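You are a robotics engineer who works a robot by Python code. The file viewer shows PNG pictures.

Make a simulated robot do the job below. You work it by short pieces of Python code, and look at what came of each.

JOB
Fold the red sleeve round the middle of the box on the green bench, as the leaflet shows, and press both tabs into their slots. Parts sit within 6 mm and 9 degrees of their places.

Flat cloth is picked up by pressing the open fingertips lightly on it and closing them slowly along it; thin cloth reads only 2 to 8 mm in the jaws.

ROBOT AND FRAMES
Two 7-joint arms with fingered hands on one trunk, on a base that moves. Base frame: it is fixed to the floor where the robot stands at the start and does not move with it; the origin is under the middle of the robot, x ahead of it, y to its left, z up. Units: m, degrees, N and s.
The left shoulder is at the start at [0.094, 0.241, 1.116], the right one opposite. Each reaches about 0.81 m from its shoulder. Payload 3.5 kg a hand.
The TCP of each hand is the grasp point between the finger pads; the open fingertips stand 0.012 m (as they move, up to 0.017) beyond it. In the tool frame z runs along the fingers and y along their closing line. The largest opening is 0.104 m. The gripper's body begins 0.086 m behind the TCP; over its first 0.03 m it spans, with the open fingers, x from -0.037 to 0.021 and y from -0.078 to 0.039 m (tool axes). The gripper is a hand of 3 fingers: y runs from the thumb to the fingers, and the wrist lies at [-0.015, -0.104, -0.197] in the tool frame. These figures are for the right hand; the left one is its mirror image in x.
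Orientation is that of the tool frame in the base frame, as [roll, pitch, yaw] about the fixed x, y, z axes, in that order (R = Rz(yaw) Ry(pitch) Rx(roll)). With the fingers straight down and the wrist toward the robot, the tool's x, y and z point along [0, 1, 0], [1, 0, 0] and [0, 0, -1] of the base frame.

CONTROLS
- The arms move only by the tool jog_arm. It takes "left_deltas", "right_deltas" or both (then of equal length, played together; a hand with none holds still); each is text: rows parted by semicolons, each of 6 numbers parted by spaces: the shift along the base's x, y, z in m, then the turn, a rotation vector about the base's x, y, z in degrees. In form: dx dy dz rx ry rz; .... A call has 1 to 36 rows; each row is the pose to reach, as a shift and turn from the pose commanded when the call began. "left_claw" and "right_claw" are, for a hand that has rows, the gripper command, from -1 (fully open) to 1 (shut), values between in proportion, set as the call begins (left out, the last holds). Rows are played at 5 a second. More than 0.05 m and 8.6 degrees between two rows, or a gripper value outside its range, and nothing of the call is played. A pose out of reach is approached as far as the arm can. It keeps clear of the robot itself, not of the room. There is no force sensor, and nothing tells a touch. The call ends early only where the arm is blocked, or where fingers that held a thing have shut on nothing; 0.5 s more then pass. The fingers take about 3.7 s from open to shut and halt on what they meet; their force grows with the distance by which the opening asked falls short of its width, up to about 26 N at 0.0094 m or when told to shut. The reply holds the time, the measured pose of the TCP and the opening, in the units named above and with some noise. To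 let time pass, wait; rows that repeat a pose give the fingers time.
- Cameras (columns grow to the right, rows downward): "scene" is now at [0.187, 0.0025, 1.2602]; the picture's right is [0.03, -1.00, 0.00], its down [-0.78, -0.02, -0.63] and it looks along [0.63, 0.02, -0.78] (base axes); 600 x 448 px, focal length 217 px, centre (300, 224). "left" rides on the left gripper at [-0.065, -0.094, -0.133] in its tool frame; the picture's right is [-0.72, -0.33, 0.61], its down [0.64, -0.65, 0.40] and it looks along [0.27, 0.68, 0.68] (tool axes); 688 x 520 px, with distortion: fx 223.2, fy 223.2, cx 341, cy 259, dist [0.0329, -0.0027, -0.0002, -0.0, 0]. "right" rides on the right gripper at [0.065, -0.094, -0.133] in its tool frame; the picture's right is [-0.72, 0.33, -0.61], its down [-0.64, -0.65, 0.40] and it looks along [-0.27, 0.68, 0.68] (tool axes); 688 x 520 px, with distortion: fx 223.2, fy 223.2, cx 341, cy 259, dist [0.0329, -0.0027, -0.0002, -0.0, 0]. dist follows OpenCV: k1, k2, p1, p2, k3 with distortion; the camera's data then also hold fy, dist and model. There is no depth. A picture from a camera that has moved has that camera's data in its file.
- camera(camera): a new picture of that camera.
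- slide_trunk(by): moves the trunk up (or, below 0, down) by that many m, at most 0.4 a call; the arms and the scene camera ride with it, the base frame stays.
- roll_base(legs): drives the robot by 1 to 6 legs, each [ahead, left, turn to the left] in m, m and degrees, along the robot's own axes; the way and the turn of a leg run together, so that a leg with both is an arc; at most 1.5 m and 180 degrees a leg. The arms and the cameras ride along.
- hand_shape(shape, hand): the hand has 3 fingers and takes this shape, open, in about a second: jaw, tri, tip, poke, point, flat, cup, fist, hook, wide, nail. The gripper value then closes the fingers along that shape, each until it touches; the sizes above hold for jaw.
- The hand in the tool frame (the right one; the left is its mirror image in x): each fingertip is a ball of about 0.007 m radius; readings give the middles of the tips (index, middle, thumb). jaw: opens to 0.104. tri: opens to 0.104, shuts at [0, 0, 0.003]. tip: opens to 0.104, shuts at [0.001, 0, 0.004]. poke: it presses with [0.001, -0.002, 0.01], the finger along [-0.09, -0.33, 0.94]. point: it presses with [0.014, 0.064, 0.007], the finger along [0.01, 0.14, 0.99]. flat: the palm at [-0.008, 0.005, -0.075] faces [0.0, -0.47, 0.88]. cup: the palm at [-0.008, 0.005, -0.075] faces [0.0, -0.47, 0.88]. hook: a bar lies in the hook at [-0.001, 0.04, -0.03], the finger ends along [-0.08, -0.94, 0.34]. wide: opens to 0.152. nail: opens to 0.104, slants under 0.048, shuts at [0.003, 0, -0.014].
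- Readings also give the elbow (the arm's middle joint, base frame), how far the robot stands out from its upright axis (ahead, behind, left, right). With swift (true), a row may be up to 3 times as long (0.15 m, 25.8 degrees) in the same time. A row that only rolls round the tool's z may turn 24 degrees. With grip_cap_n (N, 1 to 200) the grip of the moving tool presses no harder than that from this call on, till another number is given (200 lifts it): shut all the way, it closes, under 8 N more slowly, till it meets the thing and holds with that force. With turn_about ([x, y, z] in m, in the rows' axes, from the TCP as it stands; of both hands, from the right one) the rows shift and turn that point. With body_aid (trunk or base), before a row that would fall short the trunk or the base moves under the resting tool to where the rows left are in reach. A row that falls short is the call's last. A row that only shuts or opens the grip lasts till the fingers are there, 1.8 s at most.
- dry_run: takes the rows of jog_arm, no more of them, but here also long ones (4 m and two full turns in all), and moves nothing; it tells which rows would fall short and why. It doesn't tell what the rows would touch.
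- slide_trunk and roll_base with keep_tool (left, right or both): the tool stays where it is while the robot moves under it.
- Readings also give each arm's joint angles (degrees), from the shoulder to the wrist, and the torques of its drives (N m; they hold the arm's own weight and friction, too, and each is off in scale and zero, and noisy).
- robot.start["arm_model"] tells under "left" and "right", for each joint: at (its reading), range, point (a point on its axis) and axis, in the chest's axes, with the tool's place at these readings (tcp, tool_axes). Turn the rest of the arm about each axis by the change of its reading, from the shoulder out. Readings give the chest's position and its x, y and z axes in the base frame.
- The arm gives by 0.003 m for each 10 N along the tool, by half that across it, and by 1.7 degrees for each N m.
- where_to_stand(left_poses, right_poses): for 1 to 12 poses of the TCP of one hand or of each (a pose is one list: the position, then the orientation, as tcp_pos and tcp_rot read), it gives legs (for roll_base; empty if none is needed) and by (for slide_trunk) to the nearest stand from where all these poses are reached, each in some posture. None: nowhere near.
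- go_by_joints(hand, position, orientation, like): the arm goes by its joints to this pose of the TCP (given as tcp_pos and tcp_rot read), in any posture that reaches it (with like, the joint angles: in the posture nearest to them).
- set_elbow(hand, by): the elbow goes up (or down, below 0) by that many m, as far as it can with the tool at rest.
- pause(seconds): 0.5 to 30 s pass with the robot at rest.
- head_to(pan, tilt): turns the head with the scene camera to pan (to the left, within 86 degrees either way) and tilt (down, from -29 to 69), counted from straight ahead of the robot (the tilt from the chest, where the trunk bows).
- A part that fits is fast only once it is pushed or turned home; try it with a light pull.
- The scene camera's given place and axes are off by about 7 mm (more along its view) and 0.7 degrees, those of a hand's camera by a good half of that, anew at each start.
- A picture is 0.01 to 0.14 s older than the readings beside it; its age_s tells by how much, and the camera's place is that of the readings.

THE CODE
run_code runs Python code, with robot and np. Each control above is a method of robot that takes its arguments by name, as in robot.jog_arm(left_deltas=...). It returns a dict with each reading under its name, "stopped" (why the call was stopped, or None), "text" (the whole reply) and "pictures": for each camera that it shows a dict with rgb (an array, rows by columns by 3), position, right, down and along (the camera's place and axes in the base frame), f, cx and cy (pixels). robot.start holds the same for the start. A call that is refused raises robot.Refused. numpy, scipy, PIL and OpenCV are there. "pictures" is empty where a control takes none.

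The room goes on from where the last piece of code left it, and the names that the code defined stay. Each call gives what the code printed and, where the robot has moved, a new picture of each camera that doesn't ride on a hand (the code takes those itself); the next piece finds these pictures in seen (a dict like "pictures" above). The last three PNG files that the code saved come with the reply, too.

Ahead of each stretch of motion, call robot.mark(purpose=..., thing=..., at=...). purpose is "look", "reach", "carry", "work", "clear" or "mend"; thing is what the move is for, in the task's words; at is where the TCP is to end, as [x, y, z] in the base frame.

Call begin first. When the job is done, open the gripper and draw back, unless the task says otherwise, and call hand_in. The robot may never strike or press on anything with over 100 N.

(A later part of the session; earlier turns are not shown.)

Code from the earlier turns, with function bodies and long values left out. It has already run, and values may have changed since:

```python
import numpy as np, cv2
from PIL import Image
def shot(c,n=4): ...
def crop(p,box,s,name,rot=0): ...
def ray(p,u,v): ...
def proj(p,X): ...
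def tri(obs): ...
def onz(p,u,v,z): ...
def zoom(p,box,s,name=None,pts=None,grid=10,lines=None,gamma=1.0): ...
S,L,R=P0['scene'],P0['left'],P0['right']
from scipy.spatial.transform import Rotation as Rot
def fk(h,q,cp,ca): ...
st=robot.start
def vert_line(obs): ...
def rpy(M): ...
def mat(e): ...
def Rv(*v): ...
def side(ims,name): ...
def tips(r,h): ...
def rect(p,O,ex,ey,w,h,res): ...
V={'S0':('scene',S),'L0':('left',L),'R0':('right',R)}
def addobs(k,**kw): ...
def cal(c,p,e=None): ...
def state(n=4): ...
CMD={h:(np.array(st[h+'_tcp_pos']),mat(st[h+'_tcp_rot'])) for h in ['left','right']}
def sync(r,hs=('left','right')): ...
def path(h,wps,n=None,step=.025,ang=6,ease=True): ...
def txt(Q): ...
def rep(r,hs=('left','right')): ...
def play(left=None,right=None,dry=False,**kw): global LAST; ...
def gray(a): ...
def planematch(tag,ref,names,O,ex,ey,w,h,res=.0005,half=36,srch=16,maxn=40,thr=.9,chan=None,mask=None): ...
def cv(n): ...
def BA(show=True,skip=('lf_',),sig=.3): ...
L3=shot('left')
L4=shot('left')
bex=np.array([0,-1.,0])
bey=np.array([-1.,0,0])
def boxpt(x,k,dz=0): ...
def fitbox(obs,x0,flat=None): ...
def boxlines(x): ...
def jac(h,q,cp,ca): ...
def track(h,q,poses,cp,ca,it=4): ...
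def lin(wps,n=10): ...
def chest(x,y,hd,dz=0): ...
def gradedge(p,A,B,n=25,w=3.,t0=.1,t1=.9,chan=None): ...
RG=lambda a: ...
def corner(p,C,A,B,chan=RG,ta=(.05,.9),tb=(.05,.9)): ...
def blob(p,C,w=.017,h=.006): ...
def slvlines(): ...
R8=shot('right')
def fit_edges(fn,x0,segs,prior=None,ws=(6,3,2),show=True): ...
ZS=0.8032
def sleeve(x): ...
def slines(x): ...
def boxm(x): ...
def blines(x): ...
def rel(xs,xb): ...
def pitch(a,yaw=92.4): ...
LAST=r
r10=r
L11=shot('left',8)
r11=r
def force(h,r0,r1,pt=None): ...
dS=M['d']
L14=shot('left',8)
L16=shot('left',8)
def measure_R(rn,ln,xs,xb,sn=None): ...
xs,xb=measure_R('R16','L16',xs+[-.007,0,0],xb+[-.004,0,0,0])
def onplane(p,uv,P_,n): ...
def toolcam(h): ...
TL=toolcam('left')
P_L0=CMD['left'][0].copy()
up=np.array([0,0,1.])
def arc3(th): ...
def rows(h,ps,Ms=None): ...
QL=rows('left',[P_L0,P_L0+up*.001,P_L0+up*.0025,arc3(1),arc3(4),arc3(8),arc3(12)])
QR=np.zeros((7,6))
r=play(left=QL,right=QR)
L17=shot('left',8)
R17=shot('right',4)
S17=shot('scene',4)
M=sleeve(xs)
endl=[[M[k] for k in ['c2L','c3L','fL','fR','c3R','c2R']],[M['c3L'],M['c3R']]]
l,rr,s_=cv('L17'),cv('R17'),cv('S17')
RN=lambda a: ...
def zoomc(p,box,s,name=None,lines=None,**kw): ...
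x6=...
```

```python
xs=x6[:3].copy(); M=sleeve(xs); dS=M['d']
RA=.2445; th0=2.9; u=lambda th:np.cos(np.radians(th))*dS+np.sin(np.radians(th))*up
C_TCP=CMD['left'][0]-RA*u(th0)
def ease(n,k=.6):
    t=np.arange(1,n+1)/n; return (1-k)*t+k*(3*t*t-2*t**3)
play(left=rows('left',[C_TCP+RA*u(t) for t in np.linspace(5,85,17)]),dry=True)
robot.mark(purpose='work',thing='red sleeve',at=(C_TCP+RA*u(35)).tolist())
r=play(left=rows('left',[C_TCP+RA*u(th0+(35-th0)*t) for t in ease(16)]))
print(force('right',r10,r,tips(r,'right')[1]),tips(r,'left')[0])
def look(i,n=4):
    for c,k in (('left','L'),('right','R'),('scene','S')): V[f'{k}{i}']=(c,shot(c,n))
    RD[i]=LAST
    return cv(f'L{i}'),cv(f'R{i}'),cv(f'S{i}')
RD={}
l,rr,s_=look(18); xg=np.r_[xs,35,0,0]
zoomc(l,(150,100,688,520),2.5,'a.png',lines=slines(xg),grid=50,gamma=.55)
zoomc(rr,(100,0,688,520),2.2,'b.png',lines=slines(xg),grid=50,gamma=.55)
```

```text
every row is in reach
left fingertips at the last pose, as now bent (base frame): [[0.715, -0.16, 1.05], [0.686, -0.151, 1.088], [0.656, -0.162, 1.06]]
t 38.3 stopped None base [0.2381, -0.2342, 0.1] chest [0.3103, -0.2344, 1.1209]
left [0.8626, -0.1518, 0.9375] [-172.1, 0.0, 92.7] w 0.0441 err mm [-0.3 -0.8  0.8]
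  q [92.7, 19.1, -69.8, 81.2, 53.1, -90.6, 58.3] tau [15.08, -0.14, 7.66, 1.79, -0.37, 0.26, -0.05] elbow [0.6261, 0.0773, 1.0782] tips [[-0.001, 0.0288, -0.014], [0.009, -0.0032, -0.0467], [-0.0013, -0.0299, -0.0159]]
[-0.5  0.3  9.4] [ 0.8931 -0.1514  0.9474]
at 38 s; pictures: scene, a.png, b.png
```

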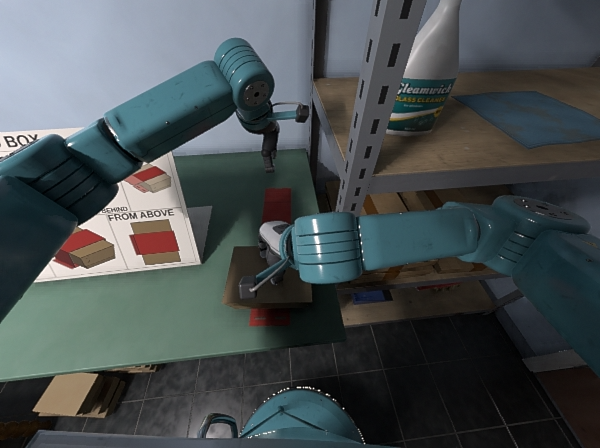

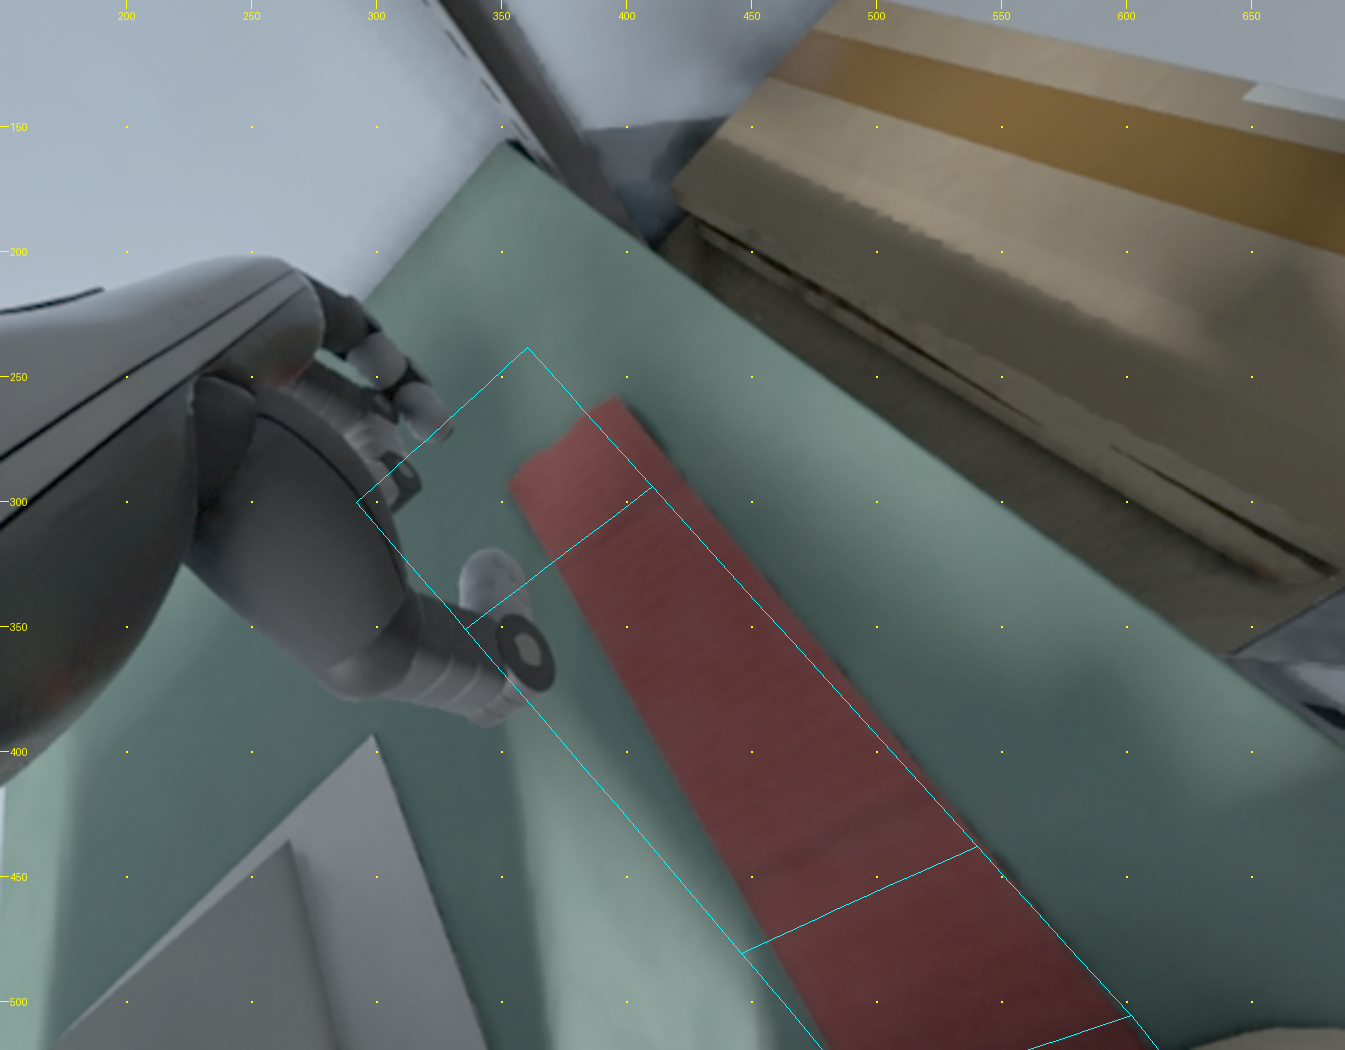

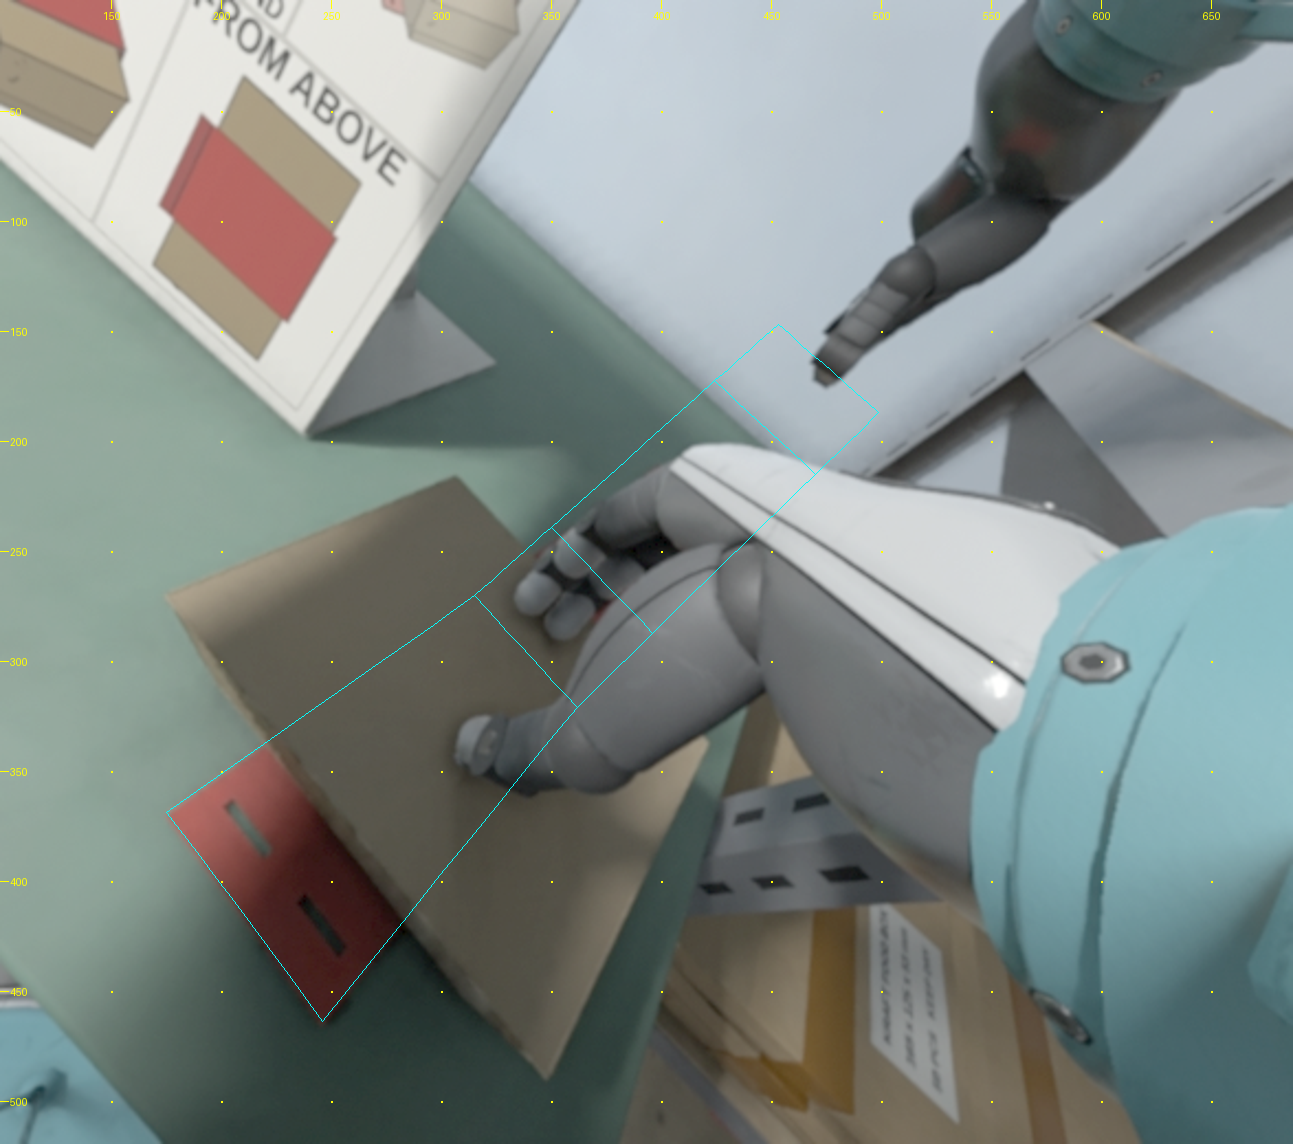

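```python
l,rr,s_=look(18,10)
segs=lambda l,rr,s_:[(rr,'nR','nL',.05,.95,RG),(rr,'nR','c1R',.02,.15,RG),(rr,'nL','c1L',.02,.17,RG),(l,'c3R','c2R',.05,.95,RG),(l,'c3R','fR',.05,.95,RG),(l,'c3L','fL',.05,.95,RG),(l,'c3L','c2L',.05,.95,RG),(l,'c2L','c1L',.05,.8,RG),(l,'c2R','c1R',.05,.95,RG),(l,'fL','fR',.4,.6,RG),(s_,'c3L','fL',.05,.9,RG),(s_,'c3L','c2L',.02,.4,RG),(s_,'c3R','fR',.05,.9,RG),(s_,'c3R','c2R',.02,.4,RG),(s_,'fL','fR',.4,.6,RG)]
x6=fit_edges(sleeve,[.6876,-.1586,2.75,0,0,3],segs(l,rr,s_),prior=lambda x:np.array(x[3:6])/10)
print(x6,{k:sleeve(x6)[k] for k in ['c2','c3','f']})
side([zoomc(l,(335,240,445,350),8,grid=10,gamma=.5),zoomc(l,(335,240,445,350),8,lines=slines(xs),grid=10,gamma=.5)],'a.png')
side([zoomc(cv('S16'),(250,170,310,230),12,lines=slines(xs),grid=20,gamma=.5),zoomc(s_,(250,170,310,230),12,lines=slines(xs),grid=20,gamma=.5)],'b.png')
side([zoom(L16,(305,250,340,285),16,gamma=.45),zoom(L17,(305,250,340,285),16,gamma=.45),zoom(l,(305,250,340,285),16,gamma=.45)],'c.png')
```

```text
res [('nRnL', -0.2, 0.4), ('nRc1R', -0.3, 0.2), ('nLc1L', 0.1, 0.1), ('c3Rc2R', -0.3, 0.2), ('c3RfR', -0.2, 0.2), ('c3LfL', 0.4, 0.1), ('c3Lc2L', -0.0, 0.3), ('c2Lc1L', -0.1, 0.6), ('c2Rc1R', -1.0, 0.4), ('fLfR', -0.2, 0.1), ('c3LfL', -0.5, 0.1), ('c3Lc2L', 0.6, 0.1), ('c3RfR', -0.4, 0.0), ('c3Rc2R', 0.5, 0.1), ('fLfR', 0.2, 0.1)]
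[ 0.6869 -0.1583  3.1086  6.7891 -9.1922  4.3772] {'c2': array([ 0.7435, -0.1552,  0.8099]), 'c3': array([ 0.8783, -0.1479,  0.8043]), 'f': array([ 0.935 , -0.1448,  0.8062])}
at 38 s; pictures: a.png, b.png, c.png
```

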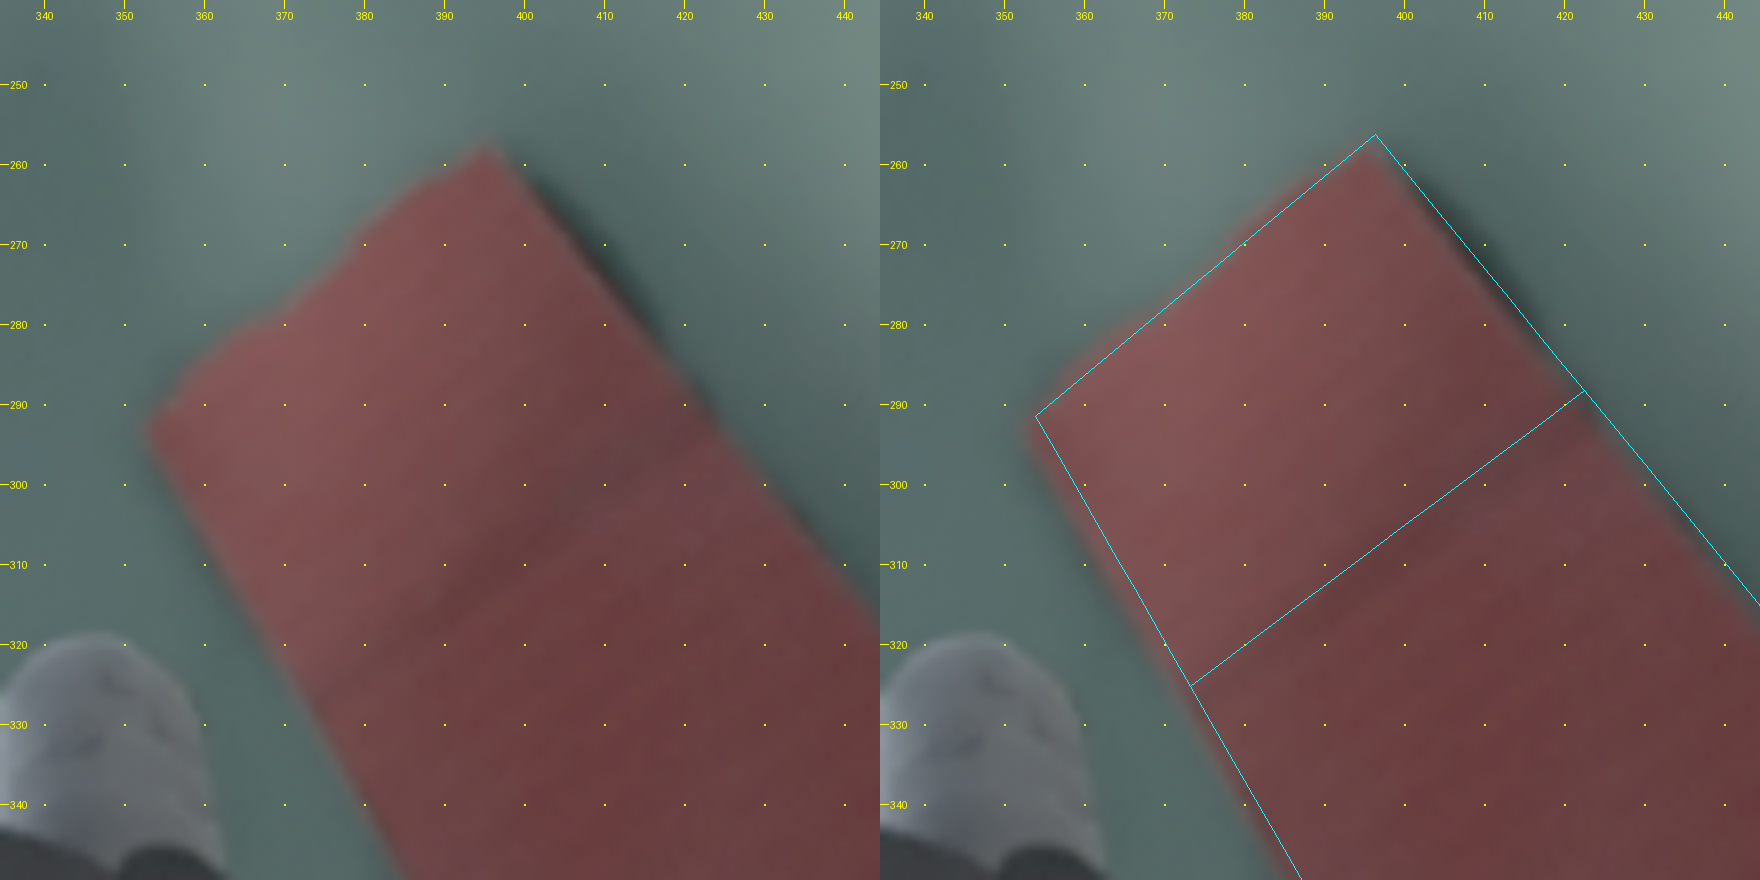

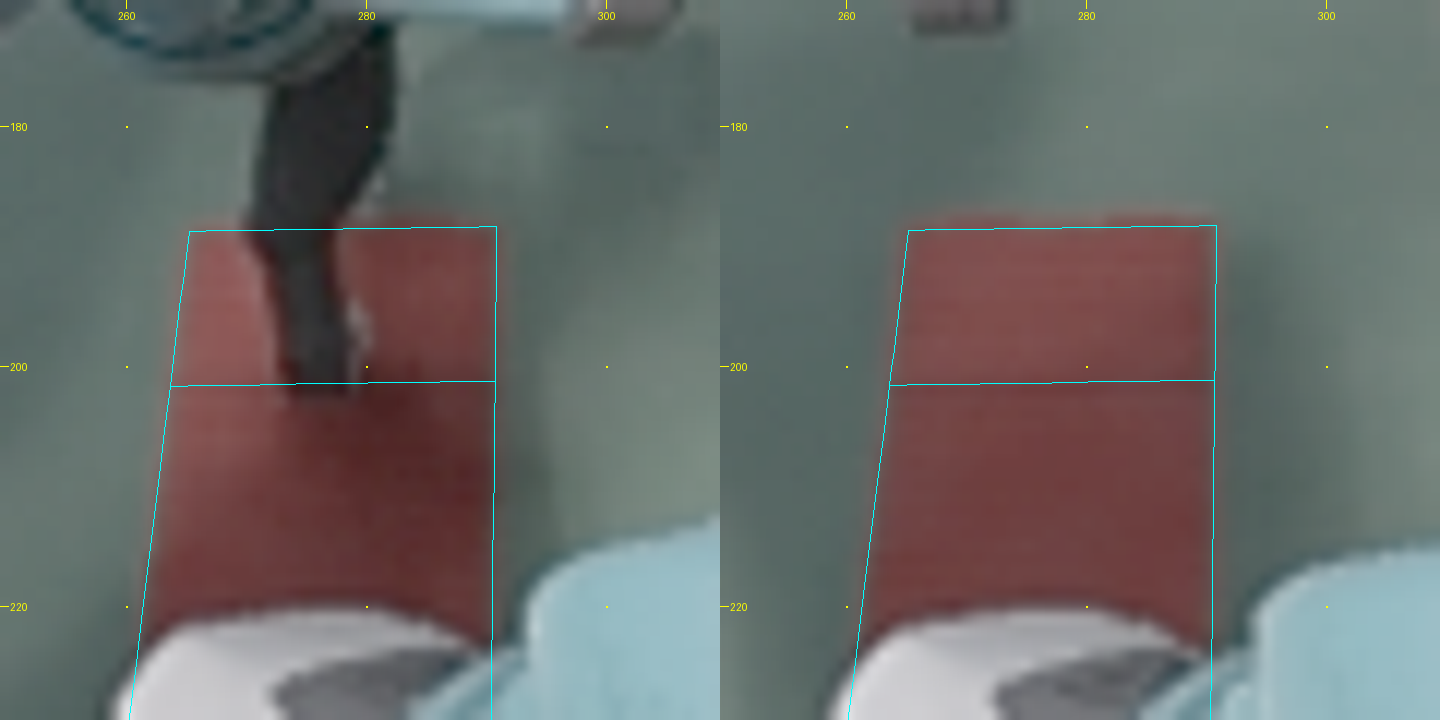

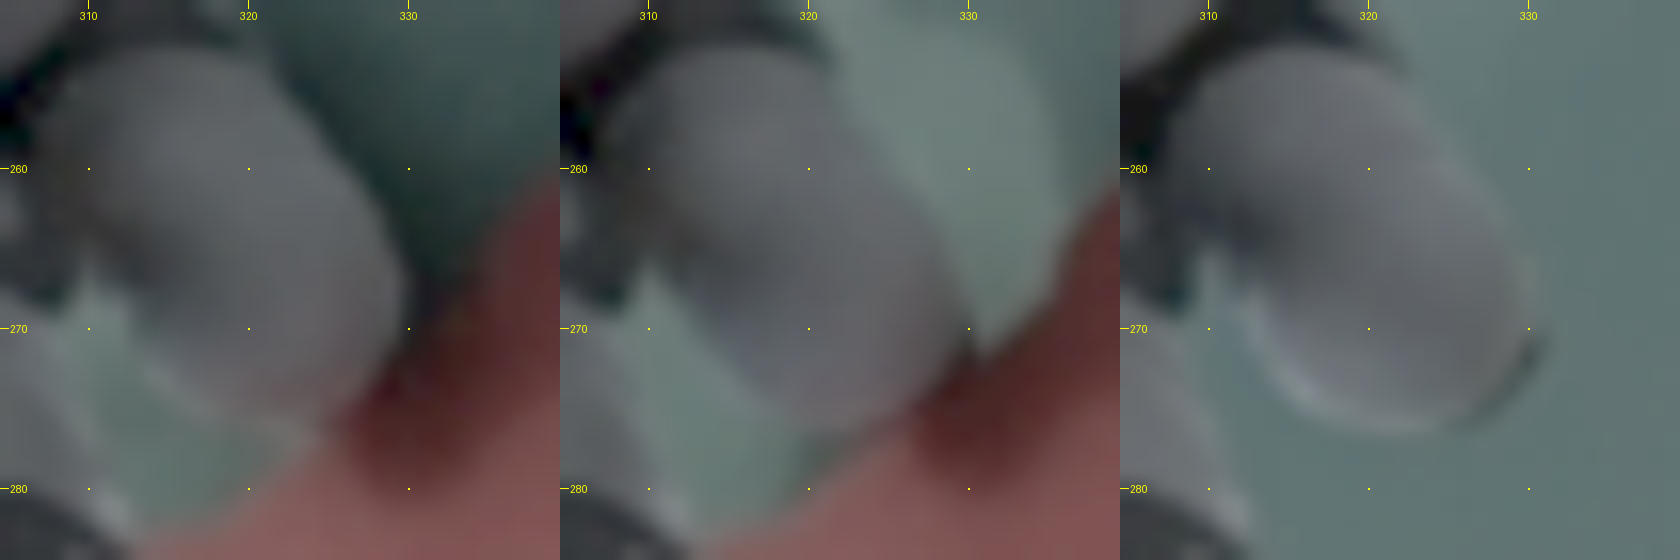

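```python
xs=np.array([.687,-.1583,3.0]); M=sleeve(xs); dS=M['d']
robot.mark(purpose='mend',thing='red sleeve',at=[.913,-.146,.795])
r=play(left=path('left',[([.905,-.147,.86],pitch(8)),([.916,-.146,.812],pitch(8)),([.914,-.146,.7953],pitch(8))],step=.018))
print(force('left',r11,r,tips(r,'left')[0]),tips(r,'left')[0])
l,rr,s_=look(19,8)
side([zoomc(L14,(290,220,470,400),5,grid=20,gamma=.5),zoomc(l,(290,220,470,400),5,grid=20,gamma=.5)],'a.png')
for n,x0 in (('L14',[.6951,-.157,2.59]),('L13',[.6951,-.157,2.59]),('L19',xs)):
    p=cv(n)
    f=lambda x:sleeve([x[0],x[1],x[2],0,0,x[3]])
    print(n,fit_edges(f,np.r_[x0,1],[(p,'c3R','c2R',.02,.9,RN),(p,'c3R','fR',.02,.95,RN),(p,'fL','fR',.85,.97,RN),(p,'fL','fR',.4,.45,RN)]))
```

```text
t 41.0 stopped None base [0.2381, -0.2342, 0.1] chest [0.3104, -0.2344, 1.1209]
left [0.9141, -0.1463, 0.7967] [-172.1, 0.0, 92.5] w 0.0445 err mm [ 0.1 -0.3  1.4]
  q [82.7, 11.4, -75.0, 56.9, 46.3, -69.0, 50.6] tau [13.69, -0.57, 5.62, 2.88, -0.24, 0.23, -0.02] elbow [0.6179, 0.0375, 1.0204] tips [[-0.001, 0.0288, -0.014], [0.009, -0.0032, -0.0467], [-0.0013, -0.0299, -0.0159]]
[0.2 0.  2.5] [ 0.9446 -0.146   0.8066]
res [('c3Rc2R', -0.0, 0.2), ('c3RfR', 0.0, 0.1), ('fLfR', -0.1, 0.5), ('fLfR', 0.0, 0.1)]
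L14 [ 0.6955 -0.1574  2.6171  0.0305]
res [('c3Rc2R', 0.1, 0.2), ('c3RfR', 0.0, 0.2), ('fLfR', -0.1, 0.7), ('fLfR', 0.1, 0.1)]
L13 [ 0.6956 -0.1577  2.4509  0.3576]
res [('c3Rc2R', 0.0, 0.2), ('c3RfR', -0.0, 0.4), ('fLfR', -0.3, 0.7), ('fLfR', 0.1, 0.1)]
L19 [ 0.6884 -0.1588  2.8414  0.0951]
at 41 s; pictures: scene, a.png
```

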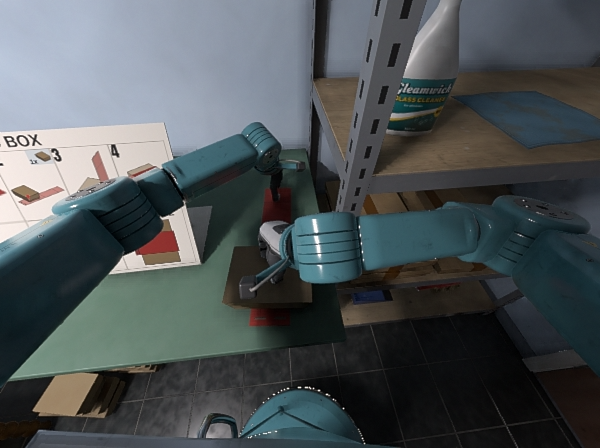

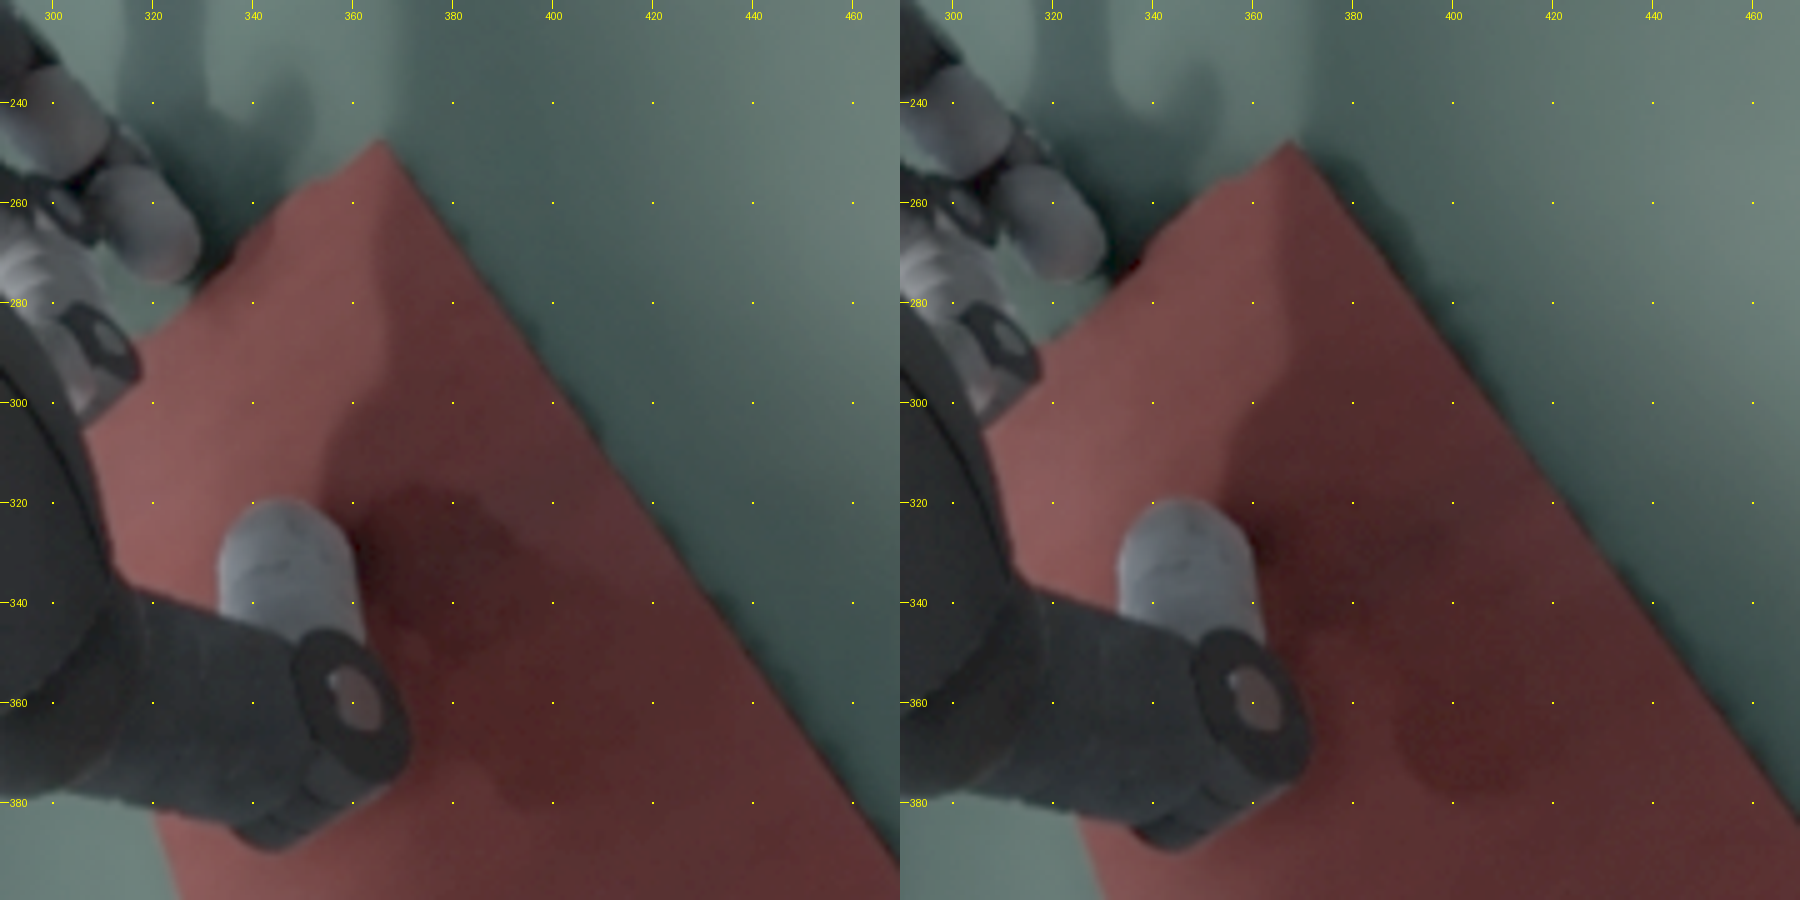

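```python
xs=np.array([.688,-.1587,2.85]); M=sleeve(xs); dS=M['d']
NT=np.array([-.001,.0265,-.008])
K0=CMD['left'][0]+CMD['left'][1]@NT
K1=K0-.0052*dS
R3=.057-.003; C3=K1+up*.0015-R3*dS
def a3(th,p,R_=R3): 
    Mx=pitch(p); return C3+R_*u(th)-Mx@NT,Mx
seq=[(K0-.002*dS-pitch(8)@NT,pitch(8)),(K0-.004*dS-pitch(8)@NT,pitch(8)),(K1-pitch(8)@NT,pitch(8)),a3(0,8)]+[a3(t,8-1.25*t) for t in (1.5,4,7,10,13)]+[a3(15,-9)]
robot.mark(purpose='work',thing='red sleeve',at=seq[-1][0].tolist())
r=play(left=rows('left',[s[0] for s in seq],[s[1] for s in seq]))
print(force('right',r10,r,tips(r,'right')[1]),tips(r,'left'))
l,rr,s_=look(20,6); xg=np.r_[xs,0,0,15]
zoomc(l,(250,200,600,520),4,'a.png',lines=slines(xg),grid=20,gamma=.5)
zoomc(s_,(220,140,340,260),8,'b.png',lines=slines(xg),grid=20,gamma=.5)
```

```text
t 43.5 stopped None base [0.2381, -0.2342, 0.1] chest [0.3103, -0.2344, 1.1214]
left [0.9099, -0.1472, 0.8027] [171.1, 0.2, 92.5] w 0.0441 err mm [ 0.5 -1.  -0.3]
  q [78.5, 20.1, -79.7, 78.5, 25.9, -66.8, 69.9] tau [14.94, -1.22, 7.25, 1.89, -0.78, 0.39, -0.07] elbow [0.6031, 0.0814, 1.0052] tips [[-0.0003, 0.0288, -0.0133], [0.009, -0.0032, -0.0467], [-0.0013, -0.0299, -0.0159]]
[1.1 0.7 8.6] [[ 0.9363 -0.1463  0.8203]
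 [ 0.8991 -0.1385  0.8483]
 [ 0.878  -0.1499  0.8138]]
at 44 s; pictures: scene, a.png, b.png
```

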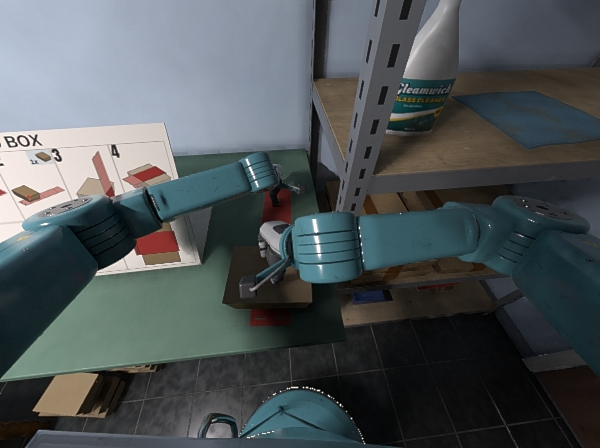

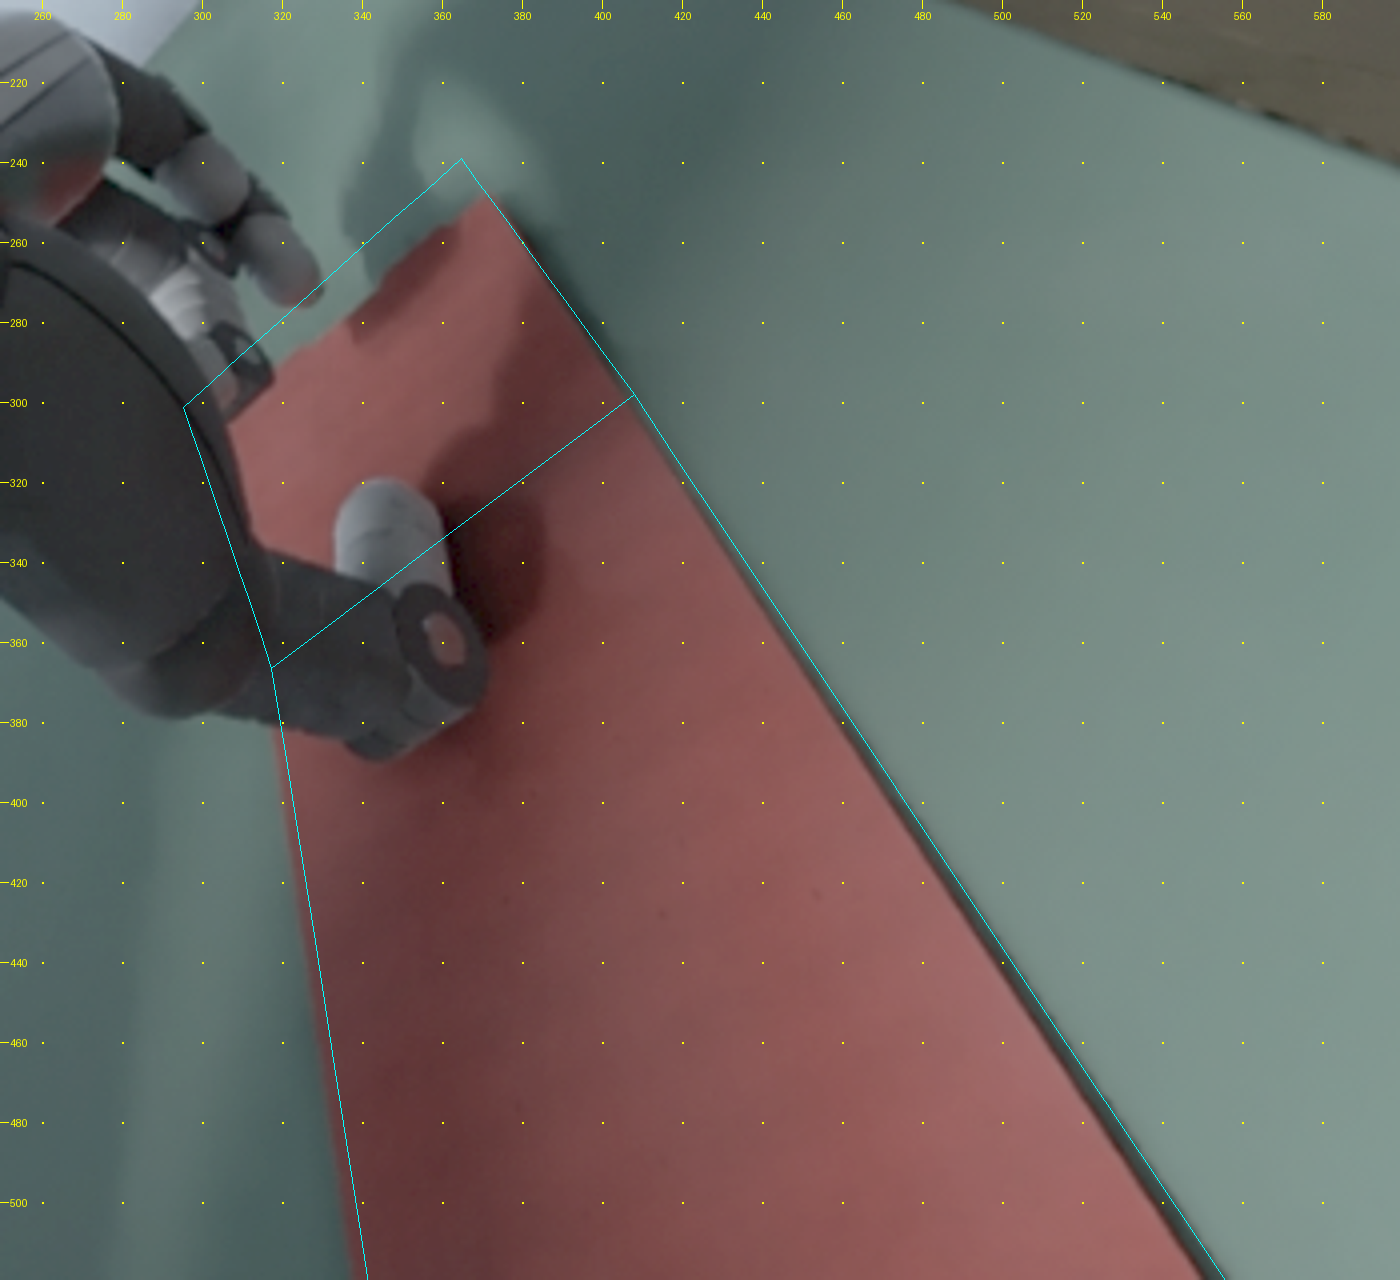

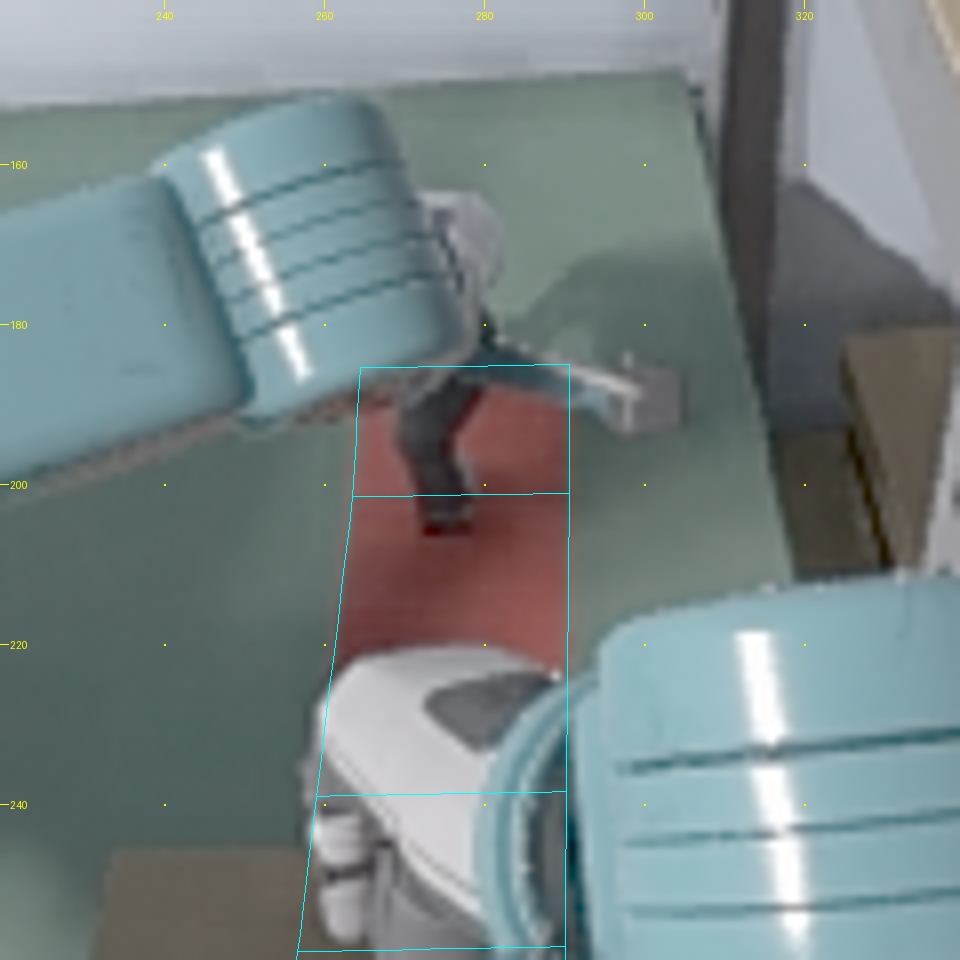

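```python
l,rr,s_=look(20,10)
f=lambda x:sleeve([x[0],x[1],x[2],0,0,x[3]])
x4=fit_edges(f,np.r_[xs,1],[(l,'c3R','c2R',.02,.9,RN),(l,'c3R','fR',.02,.95,RN),(l,'fL','fR',.9,.98,RN),(l,'fL','fR',.42,.58,RN),(l,'c3L','c2L',.1,.7,RN)]); print(x4)
x5=fit_edges(f,np.r_[xs,1],[(rr,'nR','nL',.05,.95,RG),(rr,'nR','c1R',.02,.15,RG),(rr,'nL','c1L',.02,.17,RG),(l,'c3R','c2R',.02,.9,RN),(l,'c3R','fR',.02,.95,RN),(l,'fL','fR',.9,.98,RN),(l,'fL','fR',.42,.58,RN),(l,'c3L','c2L',.1,.7,RN)]); print(x5)
for i in (17,18,19,20): _=measure_R(f'R{i}',f'L{i}',xs,xb)
side([zoomc(cv('L18'),(340,240,440,340),8,grid=20,gamma=.5),zoomc(l,(320,230,430,340),8,grid=20,gamma=.5)],'a.png')
for n in ['L12','L14','L19','L20']:
    p=cv(n); Mm=sleeve([.6955,-.1575,2.5] if n in('L12','L14') else xs)
    e=gradedge(p,Mm['fR'],Mm['fR']-dS*.14,n=28,t0=.02,t1=1,chan=RN,w=4)
    P_=np.array([onz(p,*q[1],ZS) for q in e]); s=(P_-Mm['f'])@dS; y=(P_-Mm['f'])@Mm['e']; k=np.polyfit(s[s<-.06],y[s<-.06],1)
    print(n,((y-np.polyval(k,s))*1000).round(1))
```

```text
res [('c3Rc2R', 0.2, 0.1), ('c3RfR', -0.2, 0.5), ('fLfR', 0.3, 0.2), ('fLfR', -0.4, 0.3), ('c3Lc2L', -1.2, 0.3)]
[ 0.6947 -0.1578  3.0404 -3.2139]
res [('nRnL', -0.0, 0.4), ('nRc1R', -0.0, 0.1), ('nLc1L', -0.1, 0.1), ('c3Rc2R', -0.0, 0.1), ('c3RfR', -0.4, 0.4), ('fLfR', 0.4, 0.2), ('fLfR', -0.5, 0.4), ('c3Lc2L', -1.5, 0.3)]
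[ 0.6877 -0.158   2.9541  2.6852]
res [('nRnL', -0.1, 0.4), ('nRc1R', -0.1, 0.1), ('nLc1L', 0.1, 0.1), ('c3Rc2R', -0.2, 0.3)]
res [('NLFL', -0.4, 0.1), ('FLFR', -0.7, 0.1), ('NRFR', 0.3, 0.2), ('NLNR', 0.6, 0.8), ('NRNL', -0.1, 0.6)]
sleeve [ 0.6876 -0.1575  3.211 ] box [ 0.6229 -0.1615  2.8479] box off (along, left) mm 3.2 -0.4 turn -0.4
res [('nRnL', -0.2, 0.5), ('nRc1R', -0.2, 0.2), ('nLc1L', 0.2, 0.1), ('c3Rc2R', -0.1, 0.3)]
res [('NLFL', 0.0, 0.2), ('FLFR', -0.3, 0.1), ('NRFR', 0.1, 0.2), ('NLNR', 0.4, 0.6), ('NRNL', -0.2, 0.8)]
sleeve [ 0.687  -0.158   3.2353] box [ 0.6243 -0.1619  2.4383] box off (along, left) mm 5.2 -0.3 turn -0.8
res [('nRnL', -0.1, 0.3), ('nRc1R', -0.2, 0.2), ('nLc1L', 0.2, 0.1), ('c3Rc2R', -0.1, 0.2)]
res [('NLFL', -0.3, 0.2), ('FLFR', -0.4, 0.1), ('NRFR', 0.1, 0.1), ('NLNR', 0.2, 0.7), ('NRNL', 0.0, 0.4)]
sleeve [ 0.6869 -0.1589  2.9463] box [ 0.6244 -0.1623  2.4261] box off (along, left) mm 5.5 -0.1 turn -0.5
res [('nRnL', -0.1, 0.4), ('nRc1R', -0.0, 0.1), ('nLc1L', -0.0, 0.2), ('c3Rc2R', -0.0, 0.2)]
res [('NLFL', -0.7, 0.2), ('FLFR', -0.4, 0.2), ('NRFR', 0.4, 0.2), ('NLNR', 0.3, 0.4), ('NRNL', -0.1, 0.4)]
sleeve [ 0.6877 -0.1578  3.0312] box [ 0.625  -0.1614  2.2554] box off (along, left) mm 5.2 -0.3 turn -0.8
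L12 [ 0.2  0.3  0.   0.1 -0.   0.  -0.1 -0.1 -0.1  0.1  0.2  0.1  0.1 -0.1 -0.   0.   0.1 -0.  -0.1  0.1 -0.  -0.  -0.   0.1  0.1 -0.1 -0. ]
L14 [ 0.  -0.1 -0.  -0.1 -0.2  0.1  0.  -0.1 -0.  -0.1  0.   0.2  0.  -0.   0.2  0.  -0.  -0.  -0.1  0.  -0.1 -0.1 -0.1  0.  -0.   0.1  0.   0.1]
L19 [ 0.8  0.   0.  -0.2 -0.2 -0.2 -0.2  0.  -0.1 -0.   0.1  0.1  0.   0.1  0.  -0.2  0.   0.  -0.   0.  -0.1 -0.1  0.   0.  -0.1 -0.   0.1  0.1]
L20 [ 0.1 -0.  -0.4 -0.5 -0.2 -0.1 -0.1 -0.2 -0.1 -0.   0.1  0.1  0.1 -0.   0.  -0.  -0.  -0.  -0.  -0.   0.  -0.  -0.1 -0.1 -0.   0.   0.1  0.1]
at 44 s; pictures: a.png
```

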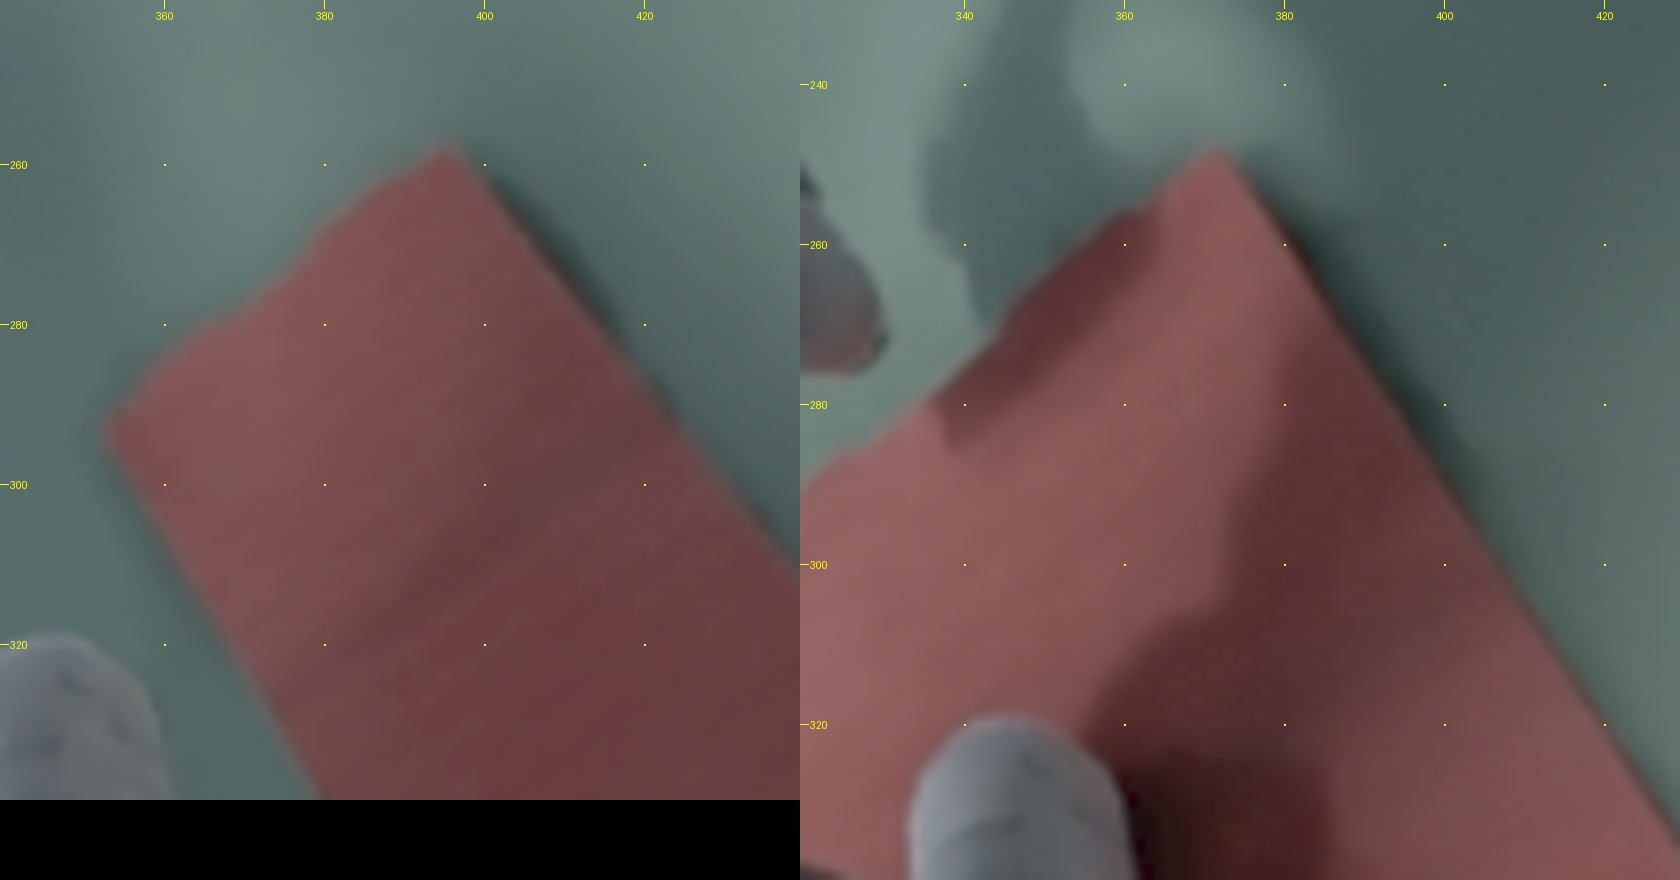

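```python
def profile(n,x3,t1=.22):
    p=cv(n); Mm=sleeve(x3); out=[]
    for sd in 'LR':
        e=gradedge(p,Mm['f'+sd],Mm['f'+sd]-Mm['d']*t1,n=int(t1/.01),t0=.005/t1,t1=1-.005/t1,chan=RN,w=4)
        P_=np.array([onz(p,*q[1],ZS) for q in e]); s=-(P_-Mm['f'])@Mm['d']; y=(P_-Mm['f'])@Mm['e']
        print(n,sd,(y*1000).round(1))
profile('L10',[.6955,-.1575,2.5],.16); profile('L9',[.6955,-.1575,2.5]); profile('L18',xs); profile('L20',xs,.15); profile('L19',xs,.13);profile('L16',xs,.13);profile('L17',xs,.13)
ims=[Image.fromarray((255*(rect(cv(n),np.array([.98,-.08,ZS]),bex,bey,.14,.32,.0003)/255)**.5).astype(np.uint8)) for n in ['L10','L18','L19','L20']]
side(ims,'a.png')
```

```text
L10 L [40.6 41.  41.1 40.9 40.6 37.5 37.2 36.2 40.8 40.6 40.6 41.1 40.9 41.1]
L10 R [-38.9 -39.1 -39.4 -39.4 -39.2 -39.5 -39.5 -39.4 -39.3 -39.3 -39.2 -39.5 -39.4 -39.4 -39.3 -39.4]
L9 L [34.  37.4 45.9 39.6 39.4 39.4 39.4 39.6 39.5 39.5 39.5 39.9 39.8 39.9 39.7 39.6 41.4 40.8]
L9 R [-40.7 -40.9 -41.3 -41.  -41.1 -41.1 -41.  -41.1 -40.8 -40.8 -40.9 -40.9 -41.  -41.  -40.9 -40.9 -41.  -41.  -40.7 -40.9 -40.8 -41. ]
L18 L [43.4 43.1 43.3 43.4 42.8 42.1 41.8 41.9 42.1 42.5 42.6 42.2 42.3 42.6 42.6 42.6 42.7 42.6 42.6 42.  42.4 42.3]
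L18 R [-38.3 -39.2 -39.5 -39.6 -39.1 -38.7 -38.6 -38.6 -38.6 -38.2 -38.4 -38.7 -38.7 -38.2 -38.4 -38.9 -38.4 -38.1 -38.5 -38.2 -38.6 -38.6]
L20 L [42.6 41.8 40.7 38.7 41.9 43.1 41.9 42.  42.2 42.2 42.1 42.3]
L20 R [-38.8 -39.3 -39.1 -39.  -39.  -38.8 -38.9 -38.9 -39.  -39.  -39.1 -39.1 -39.1 -39. ]
L19 L [41.9 41.8 41.5 40.1 40.2 40.1 40.2 40.3 40.2 40.3]
L19 R [-39.7 -40.2 -40.3 -40.3 -40.3 -40.  -40.2 -40.3 -40.2 -40.3 -40.2 -40.2 -40.3]
L16 L [39.5 38.2 39.5 39.6 39.7 39.7 39.5 39.5 39.6 39.6 39.9 39.9]
L16 R [-40.8 -41.  -40.9 -40.7 -40.9 -40.6 -40.8 -40.6 -40.7 -40.5 -40.6 -40.7 -40.6]
L17 L [40.4 41.2 42.9 39.9 42.2 37.9 41.2 36.7 37.2 38.9 40.5]
L17 R [-37.4 -37.2 -38.  -38.2 -38.2 -38.3 -38.3 -38.4 -38.2 -38.6 -38.7 -38.7 -38.7]
at 44 s; pictures: a.png
```

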